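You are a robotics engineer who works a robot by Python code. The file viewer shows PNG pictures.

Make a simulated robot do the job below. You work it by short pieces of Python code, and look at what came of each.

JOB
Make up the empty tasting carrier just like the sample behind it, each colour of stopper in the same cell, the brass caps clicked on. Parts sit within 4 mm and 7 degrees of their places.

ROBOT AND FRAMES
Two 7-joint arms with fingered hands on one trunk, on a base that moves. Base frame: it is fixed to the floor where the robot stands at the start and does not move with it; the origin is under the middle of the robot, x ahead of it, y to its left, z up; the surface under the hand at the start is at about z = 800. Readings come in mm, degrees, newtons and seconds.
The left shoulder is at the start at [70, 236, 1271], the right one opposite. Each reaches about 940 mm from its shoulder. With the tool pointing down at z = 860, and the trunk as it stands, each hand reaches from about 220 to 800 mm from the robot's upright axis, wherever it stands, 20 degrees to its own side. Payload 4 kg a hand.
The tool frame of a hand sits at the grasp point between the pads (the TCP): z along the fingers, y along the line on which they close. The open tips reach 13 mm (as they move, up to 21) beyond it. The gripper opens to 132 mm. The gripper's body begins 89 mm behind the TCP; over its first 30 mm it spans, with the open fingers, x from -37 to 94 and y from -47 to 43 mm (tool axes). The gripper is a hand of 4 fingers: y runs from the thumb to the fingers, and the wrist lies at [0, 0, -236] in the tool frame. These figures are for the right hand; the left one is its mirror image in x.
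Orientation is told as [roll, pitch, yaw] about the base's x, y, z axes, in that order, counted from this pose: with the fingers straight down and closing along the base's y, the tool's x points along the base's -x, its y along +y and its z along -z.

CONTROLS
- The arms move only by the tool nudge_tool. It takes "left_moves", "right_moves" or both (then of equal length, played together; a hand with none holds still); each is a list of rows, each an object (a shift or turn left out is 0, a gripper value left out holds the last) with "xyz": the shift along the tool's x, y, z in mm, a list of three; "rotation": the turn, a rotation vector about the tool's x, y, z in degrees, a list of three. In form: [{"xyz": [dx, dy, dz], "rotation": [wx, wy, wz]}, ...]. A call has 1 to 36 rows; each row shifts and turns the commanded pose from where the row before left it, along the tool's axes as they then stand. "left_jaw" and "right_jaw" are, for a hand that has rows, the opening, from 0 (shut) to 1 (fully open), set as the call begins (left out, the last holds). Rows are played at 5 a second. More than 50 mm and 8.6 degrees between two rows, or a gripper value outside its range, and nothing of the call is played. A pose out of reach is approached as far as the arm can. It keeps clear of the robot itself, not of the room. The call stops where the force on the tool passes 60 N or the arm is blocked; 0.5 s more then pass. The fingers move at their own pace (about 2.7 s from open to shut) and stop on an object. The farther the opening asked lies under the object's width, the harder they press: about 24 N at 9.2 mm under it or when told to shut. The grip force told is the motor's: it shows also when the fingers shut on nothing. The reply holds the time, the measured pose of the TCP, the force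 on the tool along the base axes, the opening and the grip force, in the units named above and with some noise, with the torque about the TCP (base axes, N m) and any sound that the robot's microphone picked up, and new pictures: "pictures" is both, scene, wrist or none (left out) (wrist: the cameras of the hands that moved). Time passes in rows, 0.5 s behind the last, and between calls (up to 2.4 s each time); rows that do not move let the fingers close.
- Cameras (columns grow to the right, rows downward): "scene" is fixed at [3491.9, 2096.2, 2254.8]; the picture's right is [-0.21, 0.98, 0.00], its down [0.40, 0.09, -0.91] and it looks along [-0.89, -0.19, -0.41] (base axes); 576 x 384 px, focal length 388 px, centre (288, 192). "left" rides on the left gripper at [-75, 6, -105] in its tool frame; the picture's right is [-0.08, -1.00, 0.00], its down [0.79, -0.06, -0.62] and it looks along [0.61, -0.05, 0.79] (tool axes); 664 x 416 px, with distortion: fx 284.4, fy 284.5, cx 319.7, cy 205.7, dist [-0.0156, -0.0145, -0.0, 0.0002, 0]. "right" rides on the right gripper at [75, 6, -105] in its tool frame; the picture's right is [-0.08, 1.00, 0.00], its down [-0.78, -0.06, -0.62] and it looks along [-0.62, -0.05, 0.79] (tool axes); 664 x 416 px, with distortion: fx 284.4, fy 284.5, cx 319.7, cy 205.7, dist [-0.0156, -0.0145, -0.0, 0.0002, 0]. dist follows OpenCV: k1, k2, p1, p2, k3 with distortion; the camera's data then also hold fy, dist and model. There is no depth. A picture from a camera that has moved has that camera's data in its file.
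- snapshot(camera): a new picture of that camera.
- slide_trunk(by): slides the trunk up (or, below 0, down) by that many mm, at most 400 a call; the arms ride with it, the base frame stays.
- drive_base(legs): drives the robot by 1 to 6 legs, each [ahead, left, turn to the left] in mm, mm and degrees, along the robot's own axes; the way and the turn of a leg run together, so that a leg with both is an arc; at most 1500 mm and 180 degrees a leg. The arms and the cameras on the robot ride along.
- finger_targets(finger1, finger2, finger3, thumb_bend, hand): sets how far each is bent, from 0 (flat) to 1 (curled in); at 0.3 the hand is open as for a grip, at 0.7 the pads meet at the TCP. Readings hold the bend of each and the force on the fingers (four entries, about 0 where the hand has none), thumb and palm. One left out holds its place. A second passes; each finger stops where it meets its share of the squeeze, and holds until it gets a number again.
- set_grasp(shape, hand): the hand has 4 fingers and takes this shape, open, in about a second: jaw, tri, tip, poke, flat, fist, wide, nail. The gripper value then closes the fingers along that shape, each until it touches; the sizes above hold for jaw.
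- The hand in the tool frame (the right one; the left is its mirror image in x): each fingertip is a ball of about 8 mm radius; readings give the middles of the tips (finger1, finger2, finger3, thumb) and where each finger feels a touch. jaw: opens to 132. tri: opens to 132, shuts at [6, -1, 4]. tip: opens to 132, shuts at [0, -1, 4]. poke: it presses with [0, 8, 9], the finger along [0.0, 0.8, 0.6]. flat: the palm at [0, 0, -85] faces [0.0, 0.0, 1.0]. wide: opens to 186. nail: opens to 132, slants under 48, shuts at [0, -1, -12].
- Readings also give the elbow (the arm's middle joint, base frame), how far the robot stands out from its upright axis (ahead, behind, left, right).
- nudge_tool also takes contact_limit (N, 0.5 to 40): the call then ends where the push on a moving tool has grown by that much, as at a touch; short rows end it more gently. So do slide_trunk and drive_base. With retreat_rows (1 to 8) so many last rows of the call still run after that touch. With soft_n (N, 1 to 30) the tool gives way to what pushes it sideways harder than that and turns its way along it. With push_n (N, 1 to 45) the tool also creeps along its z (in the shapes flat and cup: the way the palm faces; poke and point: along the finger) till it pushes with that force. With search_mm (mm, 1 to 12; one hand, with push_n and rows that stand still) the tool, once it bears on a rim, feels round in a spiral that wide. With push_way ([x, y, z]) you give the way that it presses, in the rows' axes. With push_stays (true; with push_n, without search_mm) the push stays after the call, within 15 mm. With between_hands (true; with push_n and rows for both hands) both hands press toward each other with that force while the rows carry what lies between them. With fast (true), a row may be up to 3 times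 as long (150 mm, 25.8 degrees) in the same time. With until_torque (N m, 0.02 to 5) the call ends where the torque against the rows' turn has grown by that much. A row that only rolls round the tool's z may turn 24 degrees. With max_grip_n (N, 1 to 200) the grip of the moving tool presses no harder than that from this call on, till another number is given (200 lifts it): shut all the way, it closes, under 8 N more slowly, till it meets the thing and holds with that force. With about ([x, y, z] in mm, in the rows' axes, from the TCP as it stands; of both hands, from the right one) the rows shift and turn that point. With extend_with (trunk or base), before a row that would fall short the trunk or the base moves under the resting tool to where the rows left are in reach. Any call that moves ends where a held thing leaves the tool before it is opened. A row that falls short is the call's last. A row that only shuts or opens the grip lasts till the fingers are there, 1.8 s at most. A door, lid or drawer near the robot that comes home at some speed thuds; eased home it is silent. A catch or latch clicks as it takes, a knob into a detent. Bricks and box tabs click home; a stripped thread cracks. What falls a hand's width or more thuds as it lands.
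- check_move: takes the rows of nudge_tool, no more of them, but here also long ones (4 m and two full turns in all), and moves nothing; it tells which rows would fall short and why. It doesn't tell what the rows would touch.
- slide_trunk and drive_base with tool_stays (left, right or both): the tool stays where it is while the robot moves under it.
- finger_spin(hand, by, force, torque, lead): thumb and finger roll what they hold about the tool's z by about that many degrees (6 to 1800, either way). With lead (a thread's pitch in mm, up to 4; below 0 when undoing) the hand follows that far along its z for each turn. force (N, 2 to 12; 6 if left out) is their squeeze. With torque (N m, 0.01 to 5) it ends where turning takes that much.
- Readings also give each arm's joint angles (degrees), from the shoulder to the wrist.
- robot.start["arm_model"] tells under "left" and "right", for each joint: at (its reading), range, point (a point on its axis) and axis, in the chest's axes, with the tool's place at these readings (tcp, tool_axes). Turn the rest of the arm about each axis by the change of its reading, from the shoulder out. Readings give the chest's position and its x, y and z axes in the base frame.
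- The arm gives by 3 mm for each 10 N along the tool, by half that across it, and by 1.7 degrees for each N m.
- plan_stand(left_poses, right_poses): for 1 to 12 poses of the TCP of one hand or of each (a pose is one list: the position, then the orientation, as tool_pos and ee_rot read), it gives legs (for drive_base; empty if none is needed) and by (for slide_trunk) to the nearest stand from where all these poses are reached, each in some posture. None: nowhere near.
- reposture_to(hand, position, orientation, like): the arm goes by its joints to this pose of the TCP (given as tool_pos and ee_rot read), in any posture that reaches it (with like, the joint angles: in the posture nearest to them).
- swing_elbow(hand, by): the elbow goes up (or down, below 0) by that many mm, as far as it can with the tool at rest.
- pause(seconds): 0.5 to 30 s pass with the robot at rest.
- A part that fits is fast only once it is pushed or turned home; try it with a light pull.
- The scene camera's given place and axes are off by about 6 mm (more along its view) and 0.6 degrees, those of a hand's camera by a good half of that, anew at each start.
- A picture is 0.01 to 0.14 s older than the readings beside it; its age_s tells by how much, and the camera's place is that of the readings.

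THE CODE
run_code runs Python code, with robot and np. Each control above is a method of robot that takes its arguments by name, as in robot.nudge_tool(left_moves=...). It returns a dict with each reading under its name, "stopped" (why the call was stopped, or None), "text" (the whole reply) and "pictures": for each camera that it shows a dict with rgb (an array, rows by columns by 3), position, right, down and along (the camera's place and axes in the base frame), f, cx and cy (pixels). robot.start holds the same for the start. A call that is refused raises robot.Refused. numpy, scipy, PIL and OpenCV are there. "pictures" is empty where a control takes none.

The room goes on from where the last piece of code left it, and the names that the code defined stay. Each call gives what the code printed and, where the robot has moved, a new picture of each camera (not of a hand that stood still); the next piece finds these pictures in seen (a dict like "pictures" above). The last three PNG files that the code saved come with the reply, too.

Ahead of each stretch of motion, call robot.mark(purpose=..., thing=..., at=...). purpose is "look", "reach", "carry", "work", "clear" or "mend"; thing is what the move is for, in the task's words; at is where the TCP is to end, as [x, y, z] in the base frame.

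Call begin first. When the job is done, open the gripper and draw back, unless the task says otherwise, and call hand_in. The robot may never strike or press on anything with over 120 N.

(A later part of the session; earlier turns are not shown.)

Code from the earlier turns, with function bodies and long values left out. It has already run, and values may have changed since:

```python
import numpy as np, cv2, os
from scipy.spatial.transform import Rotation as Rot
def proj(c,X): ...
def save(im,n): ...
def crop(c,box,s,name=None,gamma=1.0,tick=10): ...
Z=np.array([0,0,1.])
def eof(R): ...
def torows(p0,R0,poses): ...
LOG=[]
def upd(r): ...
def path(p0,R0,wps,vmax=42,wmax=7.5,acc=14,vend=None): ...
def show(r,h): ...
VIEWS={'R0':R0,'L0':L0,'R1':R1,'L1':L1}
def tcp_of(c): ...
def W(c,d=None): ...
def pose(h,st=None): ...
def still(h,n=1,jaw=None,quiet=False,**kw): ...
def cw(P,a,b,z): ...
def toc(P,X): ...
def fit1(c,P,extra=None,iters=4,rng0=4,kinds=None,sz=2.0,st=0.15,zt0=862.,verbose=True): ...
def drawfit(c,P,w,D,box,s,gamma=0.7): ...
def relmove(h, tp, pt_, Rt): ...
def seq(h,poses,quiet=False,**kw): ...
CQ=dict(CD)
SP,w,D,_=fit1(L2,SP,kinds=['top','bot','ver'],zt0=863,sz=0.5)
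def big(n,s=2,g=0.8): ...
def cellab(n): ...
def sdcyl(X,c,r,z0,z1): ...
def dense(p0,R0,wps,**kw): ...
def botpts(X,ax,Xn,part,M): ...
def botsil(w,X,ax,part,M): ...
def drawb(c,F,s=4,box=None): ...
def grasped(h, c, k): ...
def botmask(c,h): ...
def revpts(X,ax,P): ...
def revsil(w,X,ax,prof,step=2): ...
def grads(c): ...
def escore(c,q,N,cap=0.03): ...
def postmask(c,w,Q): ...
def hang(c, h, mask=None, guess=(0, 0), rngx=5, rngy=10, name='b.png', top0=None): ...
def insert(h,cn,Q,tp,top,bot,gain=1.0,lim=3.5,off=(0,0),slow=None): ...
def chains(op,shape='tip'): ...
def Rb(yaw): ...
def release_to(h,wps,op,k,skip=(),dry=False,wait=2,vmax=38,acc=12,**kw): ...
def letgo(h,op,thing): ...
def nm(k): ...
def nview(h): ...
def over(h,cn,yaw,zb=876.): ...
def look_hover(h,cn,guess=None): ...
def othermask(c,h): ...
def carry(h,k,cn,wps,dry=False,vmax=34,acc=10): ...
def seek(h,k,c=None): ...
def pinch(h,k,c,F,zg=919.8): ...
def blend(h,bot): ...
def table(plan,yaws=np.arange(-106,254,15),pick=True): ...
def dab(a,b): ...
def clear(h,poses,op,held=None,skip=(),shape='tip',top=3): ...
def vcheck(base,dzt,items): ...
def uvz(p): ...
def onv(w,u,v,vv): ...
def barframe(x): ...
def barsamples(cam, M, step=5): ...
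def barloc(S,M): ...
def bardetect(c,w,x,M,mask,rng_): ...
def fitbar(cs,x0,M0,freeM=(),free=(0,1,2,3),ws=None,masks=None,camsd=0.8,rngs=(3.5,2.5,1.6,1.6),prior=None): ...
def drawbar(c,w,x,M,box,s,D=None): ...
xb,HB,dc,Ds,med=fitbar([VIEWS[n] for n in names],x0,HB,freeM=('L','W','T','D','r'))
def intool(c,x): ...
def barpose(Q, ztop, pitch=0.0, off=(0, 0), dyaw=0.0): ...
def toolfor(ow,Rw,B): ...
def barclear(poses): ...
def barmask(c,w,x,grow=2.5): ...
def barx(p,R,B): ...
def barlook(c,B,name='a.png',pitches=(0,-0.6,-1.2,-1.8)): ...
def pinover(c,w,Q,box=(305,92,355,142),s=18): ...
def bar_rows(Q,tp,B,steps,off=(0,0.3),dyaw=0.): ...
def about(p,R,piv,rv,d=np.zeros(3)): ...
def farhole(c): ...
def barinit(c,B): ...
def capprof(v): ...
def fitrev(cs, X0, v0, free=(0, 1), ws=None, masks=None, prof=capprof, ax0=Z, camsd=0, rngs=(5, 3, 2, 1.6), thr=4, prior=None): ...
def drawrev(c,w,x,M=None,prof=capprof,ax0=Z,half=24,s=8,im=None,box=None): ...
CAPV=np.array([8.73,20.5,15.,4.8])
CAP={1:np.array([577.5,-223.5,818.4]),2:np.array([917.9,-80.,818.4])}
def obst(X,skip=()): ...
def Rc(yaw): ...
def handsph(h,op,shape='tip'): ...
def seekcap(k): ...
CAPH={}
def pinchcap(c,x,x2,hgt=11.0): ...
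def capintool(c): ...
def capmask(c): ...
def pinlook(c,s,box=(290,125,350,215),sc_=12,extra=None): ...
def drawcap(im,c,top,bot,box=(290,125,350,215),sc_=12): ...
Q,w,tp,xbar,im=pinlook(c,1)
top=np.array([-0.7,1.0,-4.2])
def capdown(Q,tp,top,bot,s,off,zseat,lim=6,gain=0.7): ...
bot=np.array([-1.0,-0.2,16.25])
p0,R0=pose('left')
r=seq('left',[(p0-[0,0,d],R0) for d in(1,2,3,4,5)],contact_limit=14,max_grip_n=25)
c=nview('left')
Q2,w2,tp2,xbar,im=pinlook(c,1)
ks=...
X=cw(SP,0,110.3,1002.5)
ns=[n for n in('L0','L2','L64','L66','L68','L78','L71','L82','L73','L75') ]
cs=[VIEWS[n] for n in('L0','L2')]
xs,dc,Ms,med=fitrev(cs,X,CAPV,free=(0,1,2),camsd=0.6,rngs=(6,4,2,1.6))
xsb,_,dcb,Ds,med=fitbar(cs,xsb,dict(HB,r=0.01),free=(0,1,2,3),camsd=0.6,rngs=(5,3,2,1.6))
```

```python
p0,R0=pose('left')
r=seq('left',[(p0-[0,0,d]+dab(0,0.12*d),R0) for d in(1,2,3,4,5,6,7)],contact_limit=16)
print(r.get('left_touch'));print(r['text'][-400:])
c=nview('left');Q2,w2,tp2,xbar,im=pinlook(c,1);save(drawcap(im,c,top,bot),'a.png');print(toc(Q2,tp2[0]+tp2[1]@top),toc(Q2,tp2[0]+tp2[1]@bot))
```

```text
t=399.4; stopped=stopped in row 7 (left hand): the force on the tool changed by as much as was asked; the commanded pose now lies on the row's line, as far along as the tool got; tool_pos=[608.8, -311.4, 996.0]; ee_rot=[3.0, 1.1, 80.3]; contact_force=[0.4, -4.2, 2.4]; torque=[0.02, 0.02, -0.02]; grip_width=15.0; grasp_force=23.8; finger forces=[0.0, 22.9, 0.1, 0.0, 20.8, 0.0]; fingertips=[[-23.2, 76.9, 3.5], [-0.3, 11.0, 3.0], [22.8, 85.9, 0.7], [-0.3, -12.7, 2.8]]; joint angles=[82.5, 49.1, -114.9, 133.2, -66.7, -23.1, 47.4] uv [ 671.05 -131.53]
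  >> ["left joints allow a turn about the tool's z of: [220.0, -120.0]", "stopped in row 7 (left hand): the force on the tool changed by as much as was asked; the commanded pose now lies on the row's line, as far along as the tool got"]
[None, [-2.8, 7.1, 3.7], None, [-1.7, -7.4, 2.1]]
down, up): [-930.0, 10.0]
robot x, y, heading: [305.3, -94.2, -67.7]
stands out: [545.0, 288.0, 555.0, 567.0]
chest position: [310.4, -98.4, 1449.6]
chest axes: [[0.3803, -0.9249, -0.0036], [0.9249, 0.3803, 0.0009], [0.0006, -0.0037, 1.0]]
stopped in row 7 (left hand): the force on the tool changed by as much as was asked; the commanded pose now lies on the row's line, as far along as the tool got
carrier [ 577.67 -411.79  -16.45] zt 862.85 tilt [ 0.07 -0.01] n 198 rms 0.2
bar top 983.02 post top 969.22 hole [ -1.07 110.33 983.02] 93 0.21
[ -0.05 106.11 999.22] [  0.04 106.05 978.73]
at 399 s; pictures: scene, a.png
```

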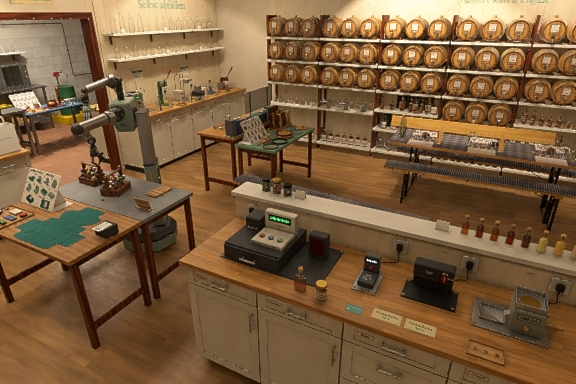

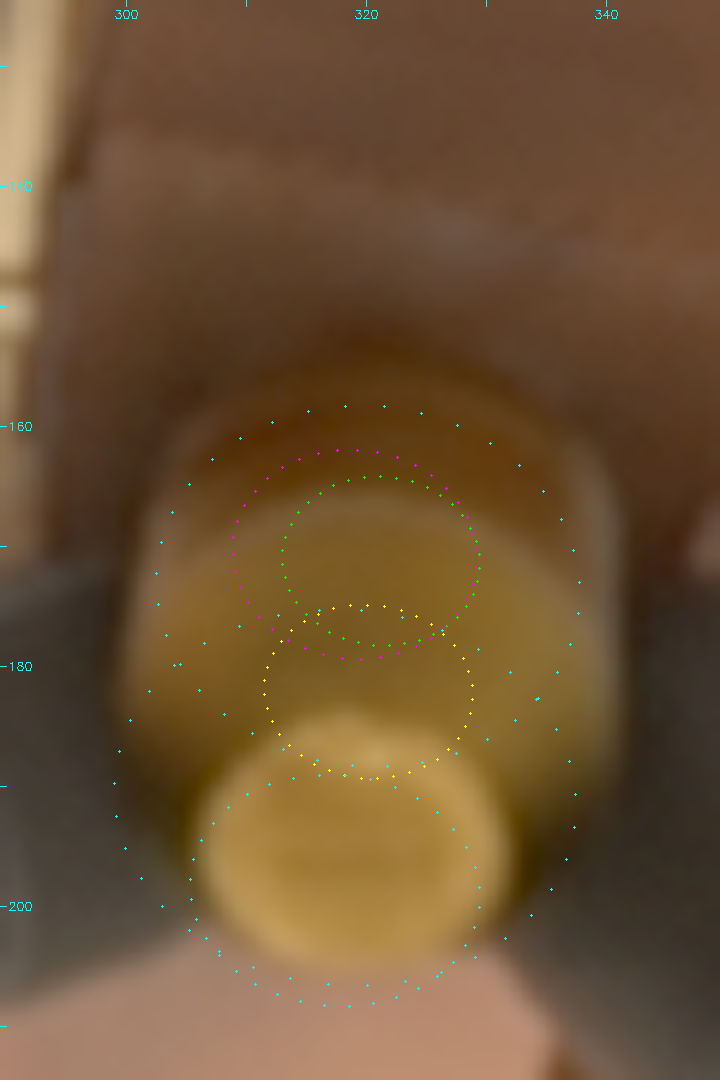

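```python
r=letgo('left',36,'brass cap');show(r,'left')
c=nview('left');CAPH['top']=np.array([-3.,0,-6])
Q2,w2,tp2,xbar,im=pinlook(c,1);save(im,'a.png')
X=cw(Q2,-0.2,110.3,1003);x,_,Ms,med=fitrev([c],X,CAPV,free=(0,1),ws=[w2],rngs=(6,4,2,1.6));print(toc(Q2,x[:3]),med,len(Ms[0]))
d=x[:3]-w2['position'];e=toc(Q2,x[:3]);o=toc(Q2,w2['position']);k=(110.3-o[1])/(e[1]-o[1]);print('on the pin:',o+(e-o)*k,'post top',Q2['zp'])
save(drawrev(c,w2,x,Ms[0],half=45,s=10),'b.png')
```

```text
let go: width 36.1 force [0.3, 0.1, 0.9] fingers [0.0, 0.0, 0.1, 0.0, 0.1, 0.1] t 401.9
t=401.9; stopped=None; tool_pos=[609.3, -311.3, 996.2]; ee_rot=[3.0, 1.0, 80.2]; contact_force=[0.3, 0.1, 0.9]; torque=[0.0, 0.02, 0.03]; grip_width=36.1; grasp_force=0.1; finger forces=[0.0, 0.0, 0.1, 0.0, 0.1, 0.1]; fingertips=[[-22.2, 99.0, -9.3], [0.1, 25.3, 5.5], [22.8, 102.0, -12.1], [0.4, -27.0, 4.0]]; joint angles=[82.5, 49.0, -114.8, 133.0, -66.9, -22.9, 47.4] uv [ 671.5  -131.29]
  >> ["left joints allow a turn about the tool's z of: [220.0, -120.0]", 'heard: snap']
carrier [ 578.43 -414.48  -16.39] zt 863.77 tilt [0.02 0.03] n 185 rms 0.25
bar top 983.76 post top 970.13 hole [ -1.05 110.04 983.76] 100 0.18
[  -0.02  110.64 1003.  ] 0.53 84
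on the pin: [   0.02  110.3  1002.53] post top 970.1326817980581
at 402 s; pictures: scene, left, a.png, b.png
```

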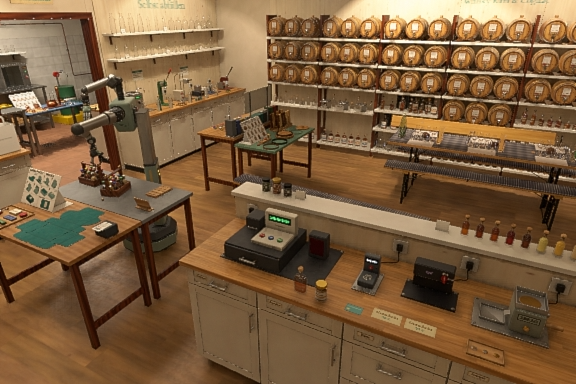

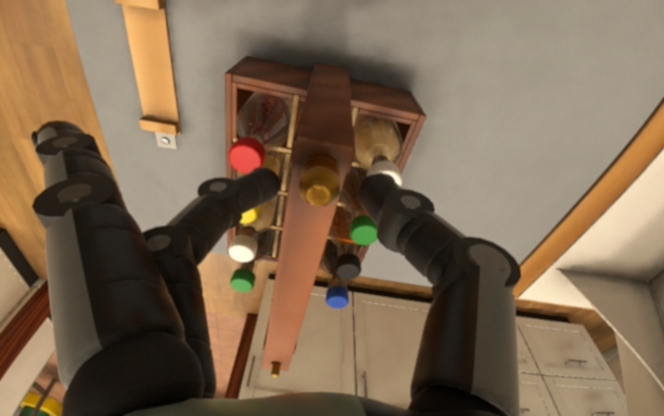

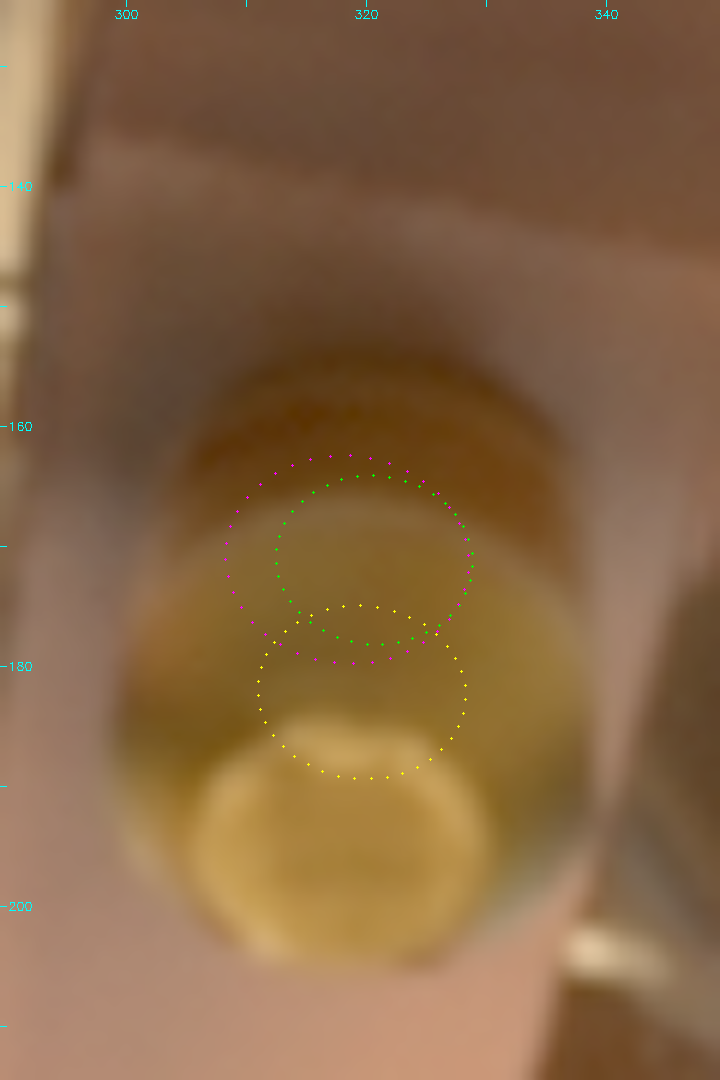

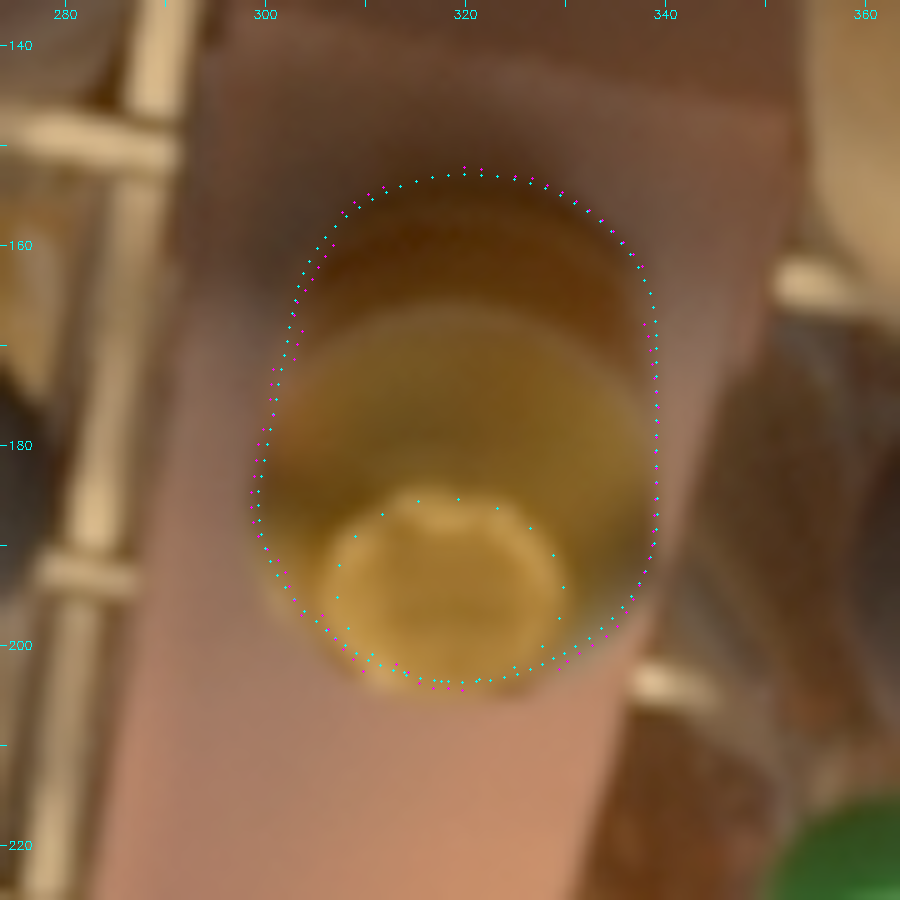

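```python
for n in list(VIEWS)[-6:]: print(n,repr(VIEWS[n]['last']['text'][-200:]))
for e in LOG[-5:]: print(e['t'],e.get('heard'),[l for l in e['text'].split('\n') if 'heard' in l])
p,R=tcp_of(c);print(R.T@(x[:3]-p))
```

```text
L100 'taken'
L101 'taken'
L102 'taken'
L103 'taken'
L104 'taken'
L105 'taken'
393.4 None []
396.0 None []
397.2 None []
399.4 None []
401.9 snap ['heard: snap']
[-4.92  0.86 -6.8 ]
at 402 s; pictures: none, as the robot has not moved
```

```python
robot.mark(purpose='work',thing='brass cap',at=[610.,-306.5,998.])
r=upd(robot.nudge_tool(left_moves=[{'xyz':[-4.6,1.2,-1.5]}]+[{'xyz':[0,0,0]}]*6,left_jaw=0.0,max_grip_n=7));show(r,'left');print(r.get('left_touch'),r.get('left_mean force'))
c1=nview('left')
p0,R0=pose('left')
r=seq('left',[(p0+[0,0,d],R0) for d in(0.8,1.6,2.4,3.2,4)],contact_limit=3);print(r.get('heard'))
c=nview('left')
ims=[]
for cc in(c1,c):
    Q2,w2,tp2,xbar,im=pinlook(cc,1);X=cw(Q2,0,110.3,Q2['zp']+33.0);ims.append(drawrev(cc,w2,np.r_[X,0,0,CAPV],box=(290,135,350,215),s=10));print(toc(Q2,tp2[0])-[0,0,Q2['zp']])
save(np.hstack(ims),'a.png')
```

```text
t=403.8; stopped=None; tool_pos=[609.1, -305.2, 996.4]; ee_rot=[3.0, 1.0, 80.2]; contact_force=[0.4, -0.1, -1.0]; torque=[-0.04, -0.03, -0.02]; grip_width=15.5; grasp_force=2.8; finger forces=[0.1, 4.9, 0.1, 0.1, 5.6, 0.1]; fingertips=[[-23.4, 92.0, -3.7], [-0.5, 14.5, 5.1], [23.6, 94.5, -5.0], [-0.5, -17.7, 3.3]]; joint angles=[82.2, 49.7, -115.1, 134.2, -66.9, -23.8, 47.7] uv [ 669.63 -125.49]
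  >> ["left joints allow a turn about the tool's z of: [220.0, -120.0]"]
[None, [3.1, 9.1, 8.1], None, [1.2, -10.6, 5.5]] [0.17, 0.23, 0.29]
t=405.5; stopped=stopped in row 5 (left hand): the force on the tool changed by as much as was asked; the commanded pose now lies on the row's line, as far along as the tool got; tool_pos=[608.9, -303.8, 998.8]; ee_rot=[3.0, 1.0, 80.2]; contact_force=[0.9, 1.5, -1.4]; torque=[0.02, 0.02, -0.02]; grip_width=14.3; grasp_force=7.3; finger forces=[0.1, 5.3, 0.0, 0.0, 5.6, 0.0]; fingertips=[[-22.9, 86.8, 0.4], [-0.4, 13.0, 5.1], [22.5, 78.7, 3.7], [-0.5, -17.7, 3.3]]; joint angles=[82.4, 49.7, -114.9, 134.4, -67.2, -23.6, 48.1] uv [ 669.05 -124.2 ]
  >> ["left joints allow a turn about the tool's z of: [220.0, -120.0]", "stopped in row 5 (left hand): the force on the tool changed by as much as was asked; the commanded pose now lies on the row's line, as far along as the tool got"]
None
carrier [ 578.15 -414.88  -16.45] zt 863.26 tilt [0.03 0.05] n 188 rms 0.2
bar top 982.62 post top 969.62 hole [ -0.46 108.17 982.62] 96 0.15
[ -1.46 113.06  26.42]
carrier [ 578.45 -413.97  -16.48] zt 863.75 tilt [ 0.02 -0.01] n 195 rms 0.19
bar top 983.75 post top 970.12 hole [ -0.47 109.93 983.75] 93 0.21
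[ -1.55 113.57  28.02]
at 405 s; pictures: scene, left, a.png
```

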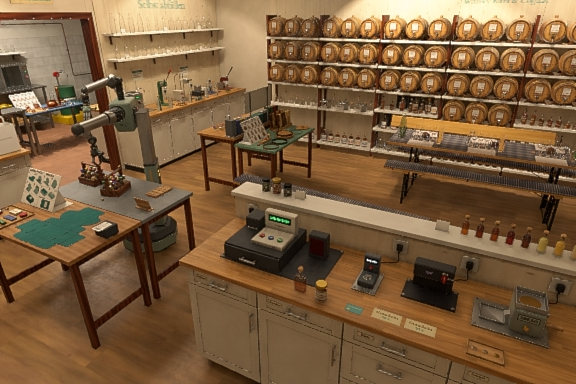

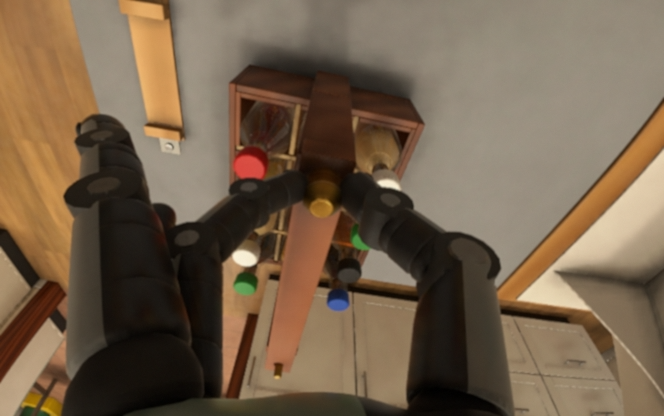

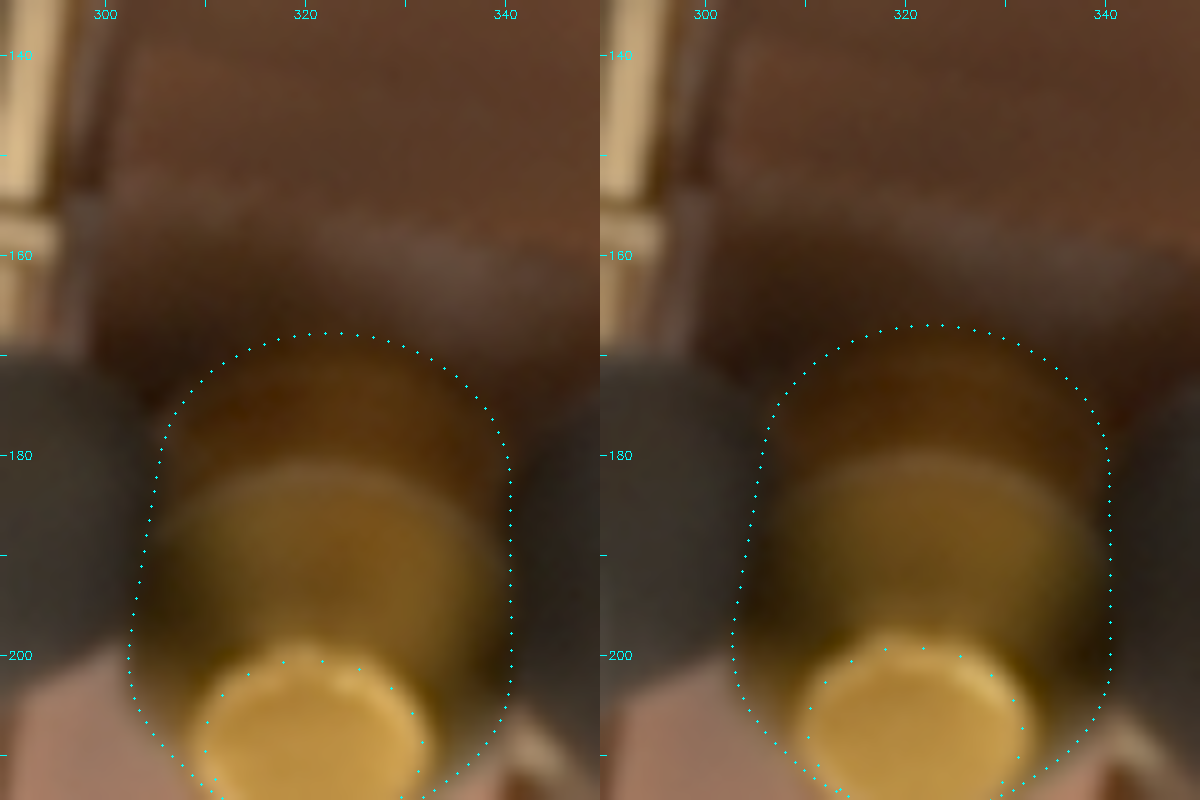

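```python
_ob3=obst
def obst(X,skip=()):
    o=_ob3(X,skip)
    if 'capL' not in skip: o['capL']=sdcyl(X,cw(CQ,0,110.3,0),8.75,981,1003)
    return o
p0,R0=pose('left');g=CAP[2]
wps=[(p0+[0,0,22],R0),(cw(CQ,45,108,1034),Rc(70)),(np.r_[790,-262,1010],Rc(38)),(np.r_[905,-170,950],Rc(14)),(np.r_[g[:2]+[6,-14],885],Rc(8)),(np.r_[g[:2],846],Rc(8)),(np.r_[g[:2],822],Rc(8))]
release_to('left',wps,36,None,skip=('table',),dry=True)
letgo('left',36,'brass cap')
robot.mark(purpose='reach',thing='brass cap',at=[*[float(x) for x in g[:2]],815.5])
r=release_to('left',wps,36,None,skip=('table',),wait=0,vmax=34,acc=9)
c,x,x2=seekcap(2)
```

```text
[((-8.0, 32), 'hand', 'Sbar'), ((-0.7, 32), 'hand', 'Spost-1'), ((9.3, 0), 'hand', 'capL'), ((17.5, 0), 'hand', 'Cpost+1')]
rows 20
let go: width 35.5 force [0.1, 0.3, 1.4] fingers [0.0, 0.0, 0.0, 0.0, 0.1, 0.1] t 407.2
[((-6.6, 31), 'hand', 'Sbar'), ((-3.0, 31), 'hand', 'Spost-1'), ((9.2, 0), 'hand', 'capL'), ((17.6, 0), 'hand', 'Cpost+1')]
t=412.4; stopped=None; tool_pos=[917.4, -79.6, 822.9]; ee_rot=[2.9, 0.0, 8.3]; contact_force=[0.1, 0.4, 0.0]; torque=[-0.01, 0.02, -0.02]; grip_width=35.5; grasp_force=0.1; finger forces=[0.0, 0.0, 0.0, 0.0, 0.0, 0.0]; fingertips=[[-22.4, 102.5, -11.8], [-0.2, 26.0, 5.5], [23.1, 102.9, -11.4], [0.5, -28.2, 4.1]]; joint angles=[58.9, 82.8, -125.4, 91.6, -26.5, -5.7, -97.1] uv [903.8  176.35]
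  >> ["left joints allow a turn about the tool's z of: [70.0, -270.0]"]
  rows 20 err [-0.5  0.4  0.9]
L108 [917.05 -80.54 818.4 ] 0.3 [917.71 -80.42 819.6 ] 0.17 90 tcp [917.9 -79.1 822.1] [917.4, -79.6, 822.9] in tool [ 1.  -1.5  3.6] [ 0.3 -1.5  2.4]
at 412 s; pictures: scene, left, a.png
```

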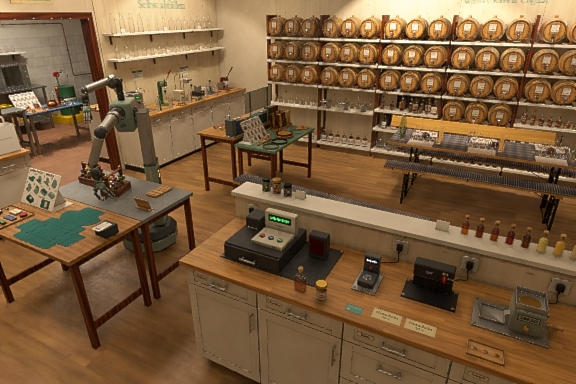

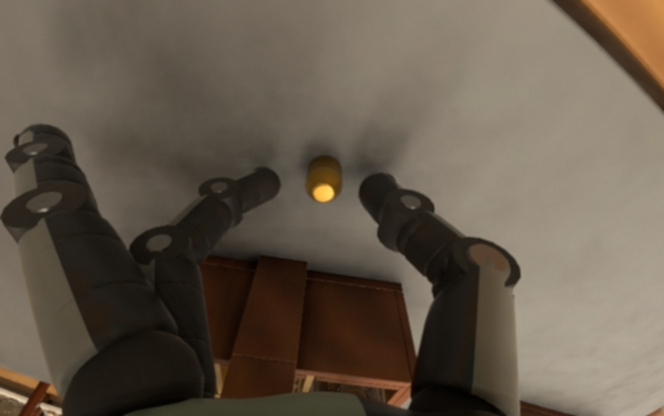

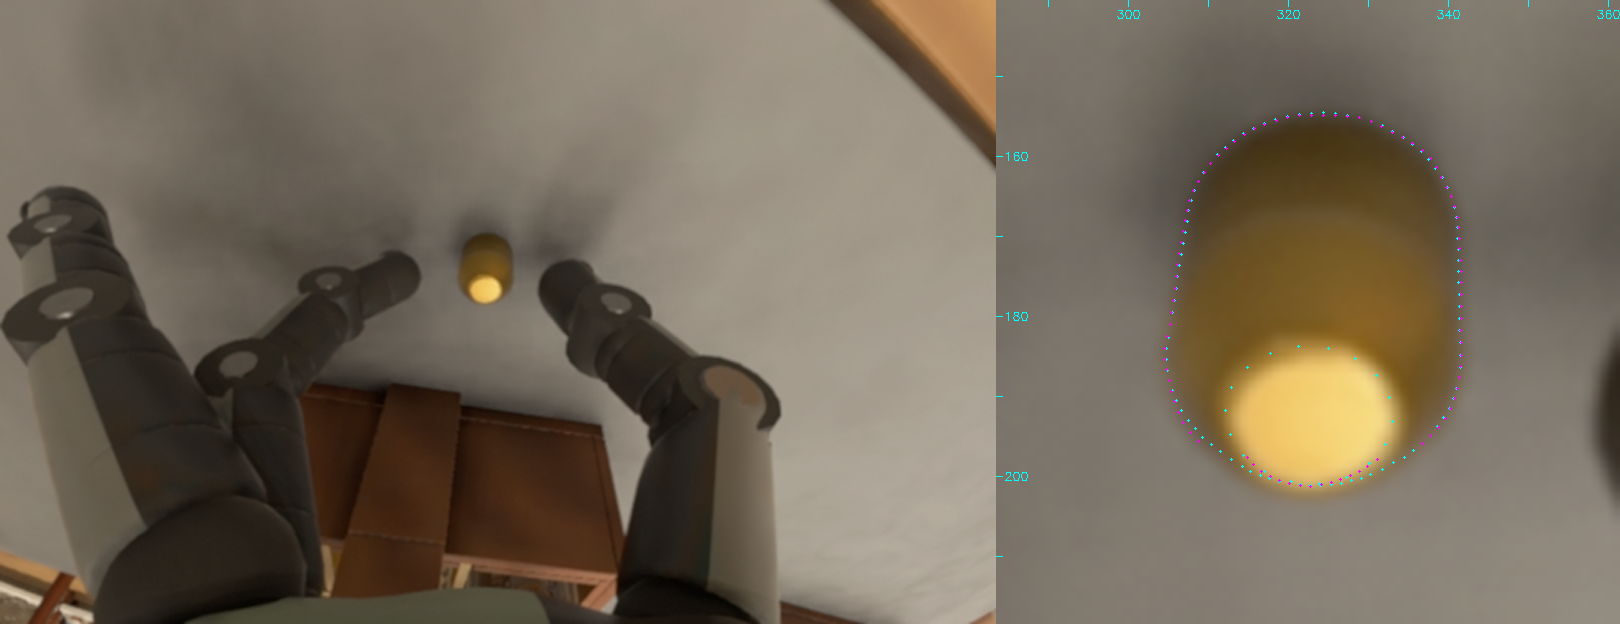

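```python
Qs,ws_,Ds_,tps=fit1(c,SP,zt0=SP['zt'],kinds=None);print('stored',SP['x'],SP['y'],SP['yaw'])
save(drawfit(c,SP,W(c),[],(170,230,450,400),4),'a.png')
for n in('L80','L83','L85'):
    Qs,_,_,_=fit1(VIEWS[n],SP,zt0=SP['zt'])
ds=dense(p0,R0,wps)
for i in range(27,38): print(i,ds[i][0].round(0),round(eof(ds[i][1])[2]),clear('left',[ds[i]],36,skip=('table',),top=2))
```

```text
carrier [728.51 -80.48  92.91] zt 863.82 tilt [ 0.01 -0.03] n 53 rms 0.47
stored 728.6453734087877 -78.65099543012528 93.10102626388259
carrier [728.94 -76.94  93.38] zt 864.42 tilt [-0.21 -0.05] n 380 rms 0.65
carrier [724.14 -72.44  92.78] zt 861.72 tilt [-0.    0.19] n 234 rms 0.52
carrier [730.73 -71.84  95.9 ] zt 856.55 tilt [-0.44 -1.21] n 273 rms 0.72
27 [ 867. -213.  981.] 24 [((21.1, 0), 'hand', 'Sbar'), ((23.6, 0), 'hand', 'Spost-1')]
28 [ 875. -207.  976.] 23 [((13.1, 0), 'hand', 'Sbar'), ((20.6, 0), 'hand', 'Spost-1')]
29 [ 883. -199.  971.] 21 [((9.9, 0), 'hand', 'Sbar'), ((21.1, 0), 'hand', 'Spost-1')]
30 [ 890. -192.  966.] 19 [((9.4, 0), 'hand', 'Sbar'), ((11.3, 0), 'hand', 'Spost-1')]
31 [ 897. -184.  960.] 17 [((0.3, 0), 'hand', 'Sbar'), ((0.6, 0), 'hand', 'Spost-1')]
32 [ 902. -176.  954.] 15 [((-8.0, 0), 'hand', 'Sbar'), ((-0.7, 0), 'hand', 'Spost-1')]
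33 [ 906. -167.  948.] 14 [((-1.6, 0), 'hand', 'Sbar'), ((4.9, 0), 'hand', 'Spost-1')]
34 [ 910. -157.  941.] 13 [((3.5, 0), 'hand', 'Sbar'), ((10.5, 0), 'hand', 'Spost-1')]
35 [ 913. -148.  935.] 12 [((8.1, 0), 'hand', 'Sbar'), ((15.4, 0), 'hand', 'Spost-1')]
36 [ 916. -139.  928.] 12 [((13.2, 0), 'hand', 'Sbar'), ((20.9, 0), 'hand', 'Spost-1')]
37 [ 918. -129.  921.] 11 [((16.8, 0), 'hand', 'Sbar'), ((24.1, 0), 'hand', 'Spost-1')]
at 412 s; pictures: a.png
```

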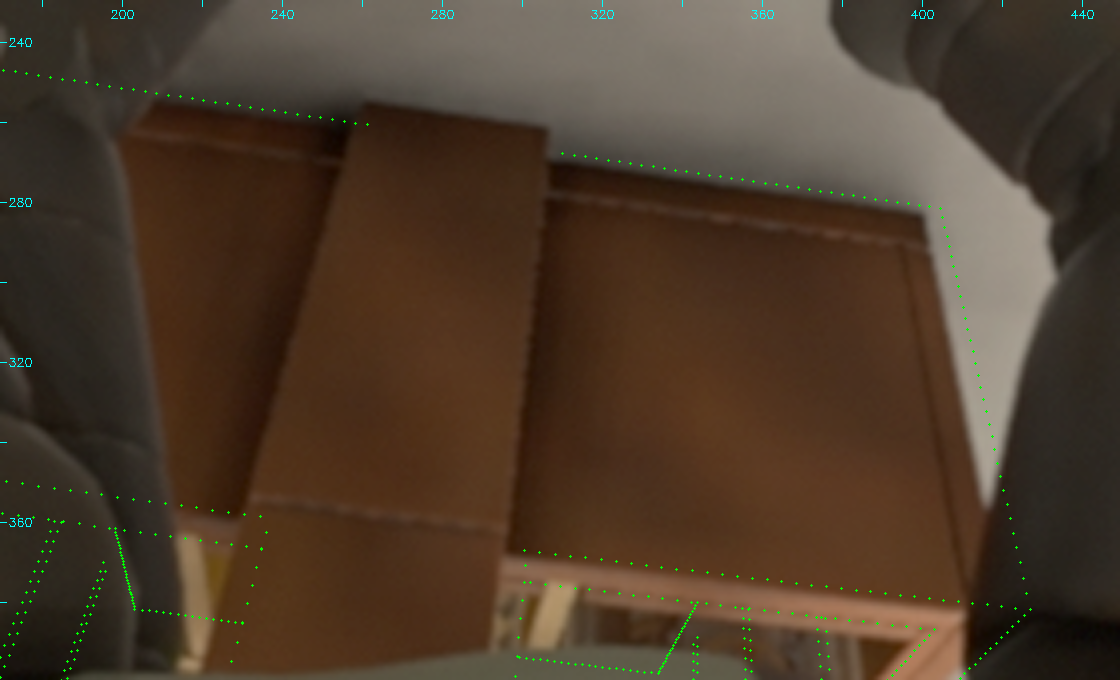

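```python
SP=dict(SP,y=-76.5,yaw=93.6)
p,R=tcp_of(c);t=np.array([0.9,-1.5,3.5]);want=np.array([0,0.2,-3.2]);d=R@(t-want)
r=seq('left',[(p+d*[1,1,.55],R),(p+d,R)],contact_limit=4)
c,x,x2=seekcap(2)
```

```text
t=413.2; stopped=None; tool_pos=[919.0, -80.2, 816.1]; ee_rot=[2.8, -0.1, 8.2]; contact_force=[0.1, -0.1, 0.0]; torque=[-0.01, 0.0, 0.01]; grip_width=35.5; grasp_force=0.2; finger forces=[0.0, 0.0, 0.0, 0.1, 0.3, 0.1]; fingertips=[[-22.4, 102.5, -11.8], [-0.2, 26.0, 5.5], [23.1, 102.9, -11.4], [0.5, -28.2, 4.1]]; joint angles=[58.0, 81.6, -125.6, 90.5, -25.5, -5.4, -96.5] uv [905.51 176.22]
  >> ["left joints allow a turn about the tool's z of: [80.0, -270.0]"]
L109 [917.63 -81.47 818.4 ] 0.42 [918.95 -81.27 820.73] 0.12 91 tcp [918.7 -81.4 816.1] [919.0, -80.2, 816.1] in tool [ 1.   0.2 -2.3] [-0.3  0.3 -4.6]
at 413 s; pictures: scene, left, a.png
```

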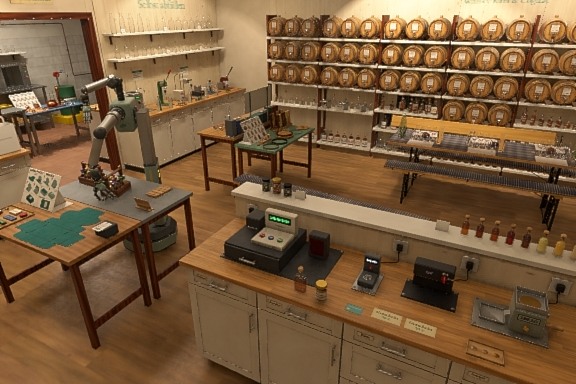

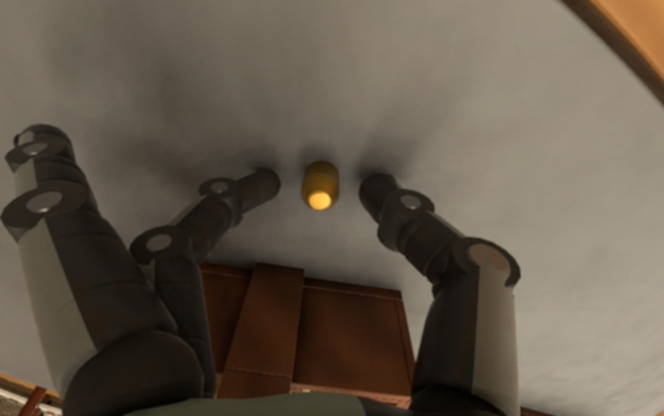

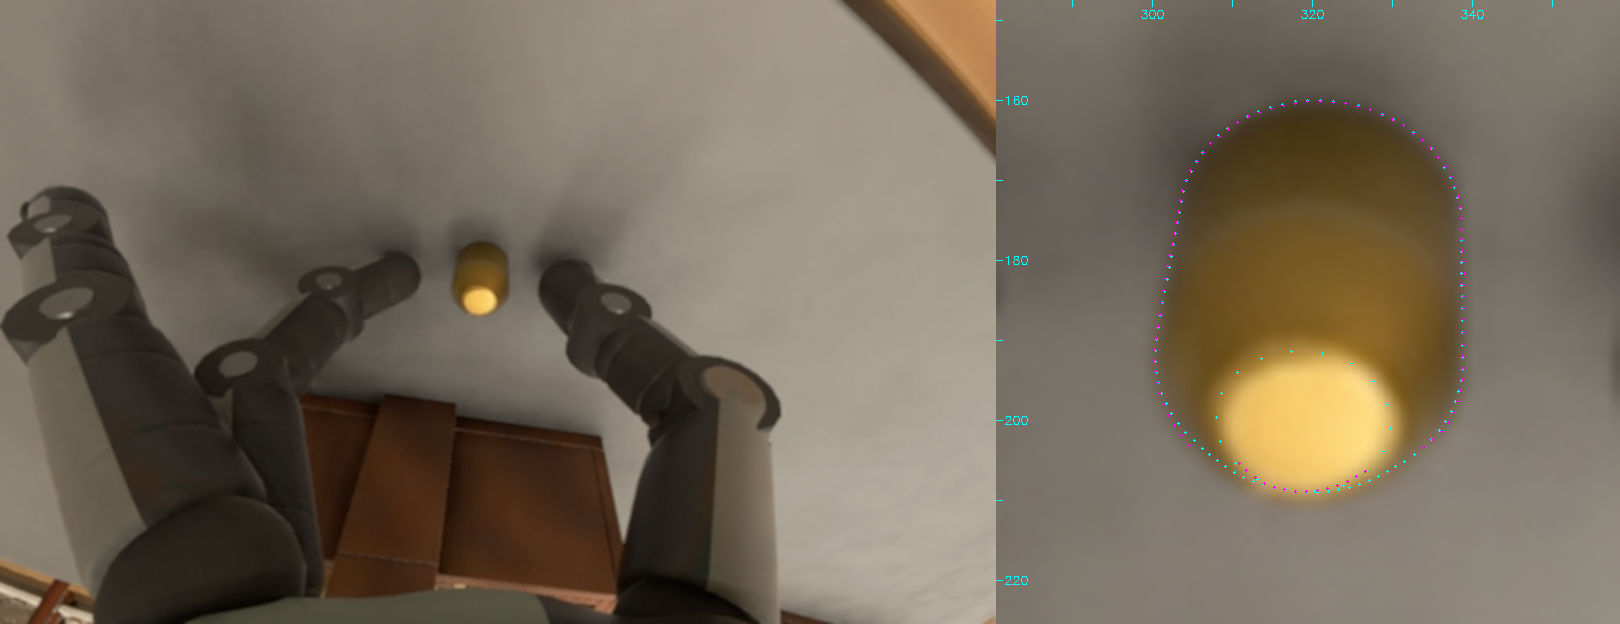

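```python
p,R=tcp_of(c);CAPH.update(top=np.array([0.2,0.25,-3.7]),ax=R.T@Z)
r=still('left',3,jaw=0.0,max_grip_n=12);print(r.get('left_touch'));assert 12<r['left_grip_width']<18
c=nview('left');top=CAPH['top'];bot=top-CAPH['ax']*20.5
save(drawcap(crop(c,(290,125,350,215),12,None,0.6),c,top,bot),'b.png')
p0,R0=pose('left');Re=Rc(-100);pe=cw(CQ,-0.7,-110.3,1007.5)-Re@bot
wps=[(p0+[2,-2,22],R0),(np.r_[935,-125,880],Rc(4)),(np.r_[925,-240,955],Rc(-10)),(np.r_[810,-400,1020],Rc(-48)),(np.r_[650,-510,1038],Rc(-86)),(pe+dab(22,-2)+[0,0,6],Re),(pe,Re)]
ds=dense(p0,R0,wps);cl=clear('left',ds,18,skip=('table',),top=5);print(cl);assert cl[0][0][0]>14
ps=[(p0,R0)]+path(p0,R0,wps,34,7.5,8);rows=torows(p0,R0,ps+[ps[-1]]);ck=robot.check_move(left_moves=rows)['text'];print(len(rows),ck[:200]);assert 'every row is in reach' in ck
robot.mark(purpose='carry',thing='brass cap',at=[float(pe[0]),float(pe[1]),998.])
r=upd(robot.nudge_tool(left_moves=rows));show(r,'left');print(r.get('left_touch'))
c=nview('left');save(big(c),'c.png')
Q,w,tp,xbar,im=pinlook(c,-1);save(drawcap(im,c,top,bot),'a.png')
print(toc(Q,tp[0]+tp[1]@top),toc(Q,tp[0]+tp[1]@bot))
```

```text
t=415.3; stopped=None; tool_pos=[918.7, -80.1, 816.1]; ee_rot=[2.8, -0.1, 8.2]; contact_force=[-0.1, 0.5, 0.1]; torque=[0.03, 0.0, 0.04]; grip_width=14.0; grasp_force=12.2; finger forces=[0.0, 10.2, 0.0, 0.1, 10.4, 0.0]; fingertips=[[-22.7, 89.0, -1.0], [0.1, 14.0, 4.4], [23.5, 84.7, -0.4], [-0.1, -15.3, 3.4]]; joint angles=[58.0, 81.5, -125.6, 90.5, -25.4, -5.4, -96.6] uv [905.19 176.23]
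  >> ["left joints allow a turn about the tool's z of: [80.0, -270.0]"]
[None, [0.3, 9.1, 2.1], None, [0.1, -8.3, 1.3]]
[((19.6, 1), 'hand', 'Sbar'), ((21.6, 61), 'hand', 'Cpost-1'), ((26.9, 0), 'hand', 'Spost-1'), ((29.2, 61), 'hand', 'Cbar'), ((34.9, 18), 'hand', 'easel')]
28 every row is in reach
left fingertips at the last pose, as now bent (base frame): [[629.0, -556.0, 1029.0], [559.0, -520.0, 1019.0], [633.0, -510.0, 1027.0], [531.0, -515.0, 1020.0]]
t=421.8; stopped=None; tool_pos=[545.4, -518.1, 1024.5]; ee_rot=[2.7, 0.1, -99.9]; contact_force=[0.5, -0.2, 0.0]; torque=[0.02, -0.02, 0.0]; grip_width=13.9; grasp_force=12.4; finger forces=[0.0, 10.7, 0.0, 0.0, 10.5, 0.0]; fingertips=[[-22.8, 78.1, 3.1], [0.1, 14.0, 4.4], [22.9, 77.6, 4.4], [-0.1, -15.3, 3.4]]; joint angles=[89.8, 16.1, -110.6, 98.0, -71.4, -4.8, -130.9] uv [ 667.08 -347.7 ]
  >> ["left joints allow a turn about the tool's z of: [60.0, -300.0]"]
[None, [0.4, 9.1, 2.9], None, [-0.7, -7.7, 1.7]]
carrier [ 578.78 -411.29  -16.47] zt 862.21 tilt [-0.03  0.01] n 195 rms 0.32
bar top 980.99 post top 968.57 hole [  -0.5  -110.94  980.99] 98 0.18
[  -1.56 -110.97 1026.11] [  -1.64 -110.92 1005.61]
at 422 s; pictures: scene, left, b.png, c.png, a.png
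```

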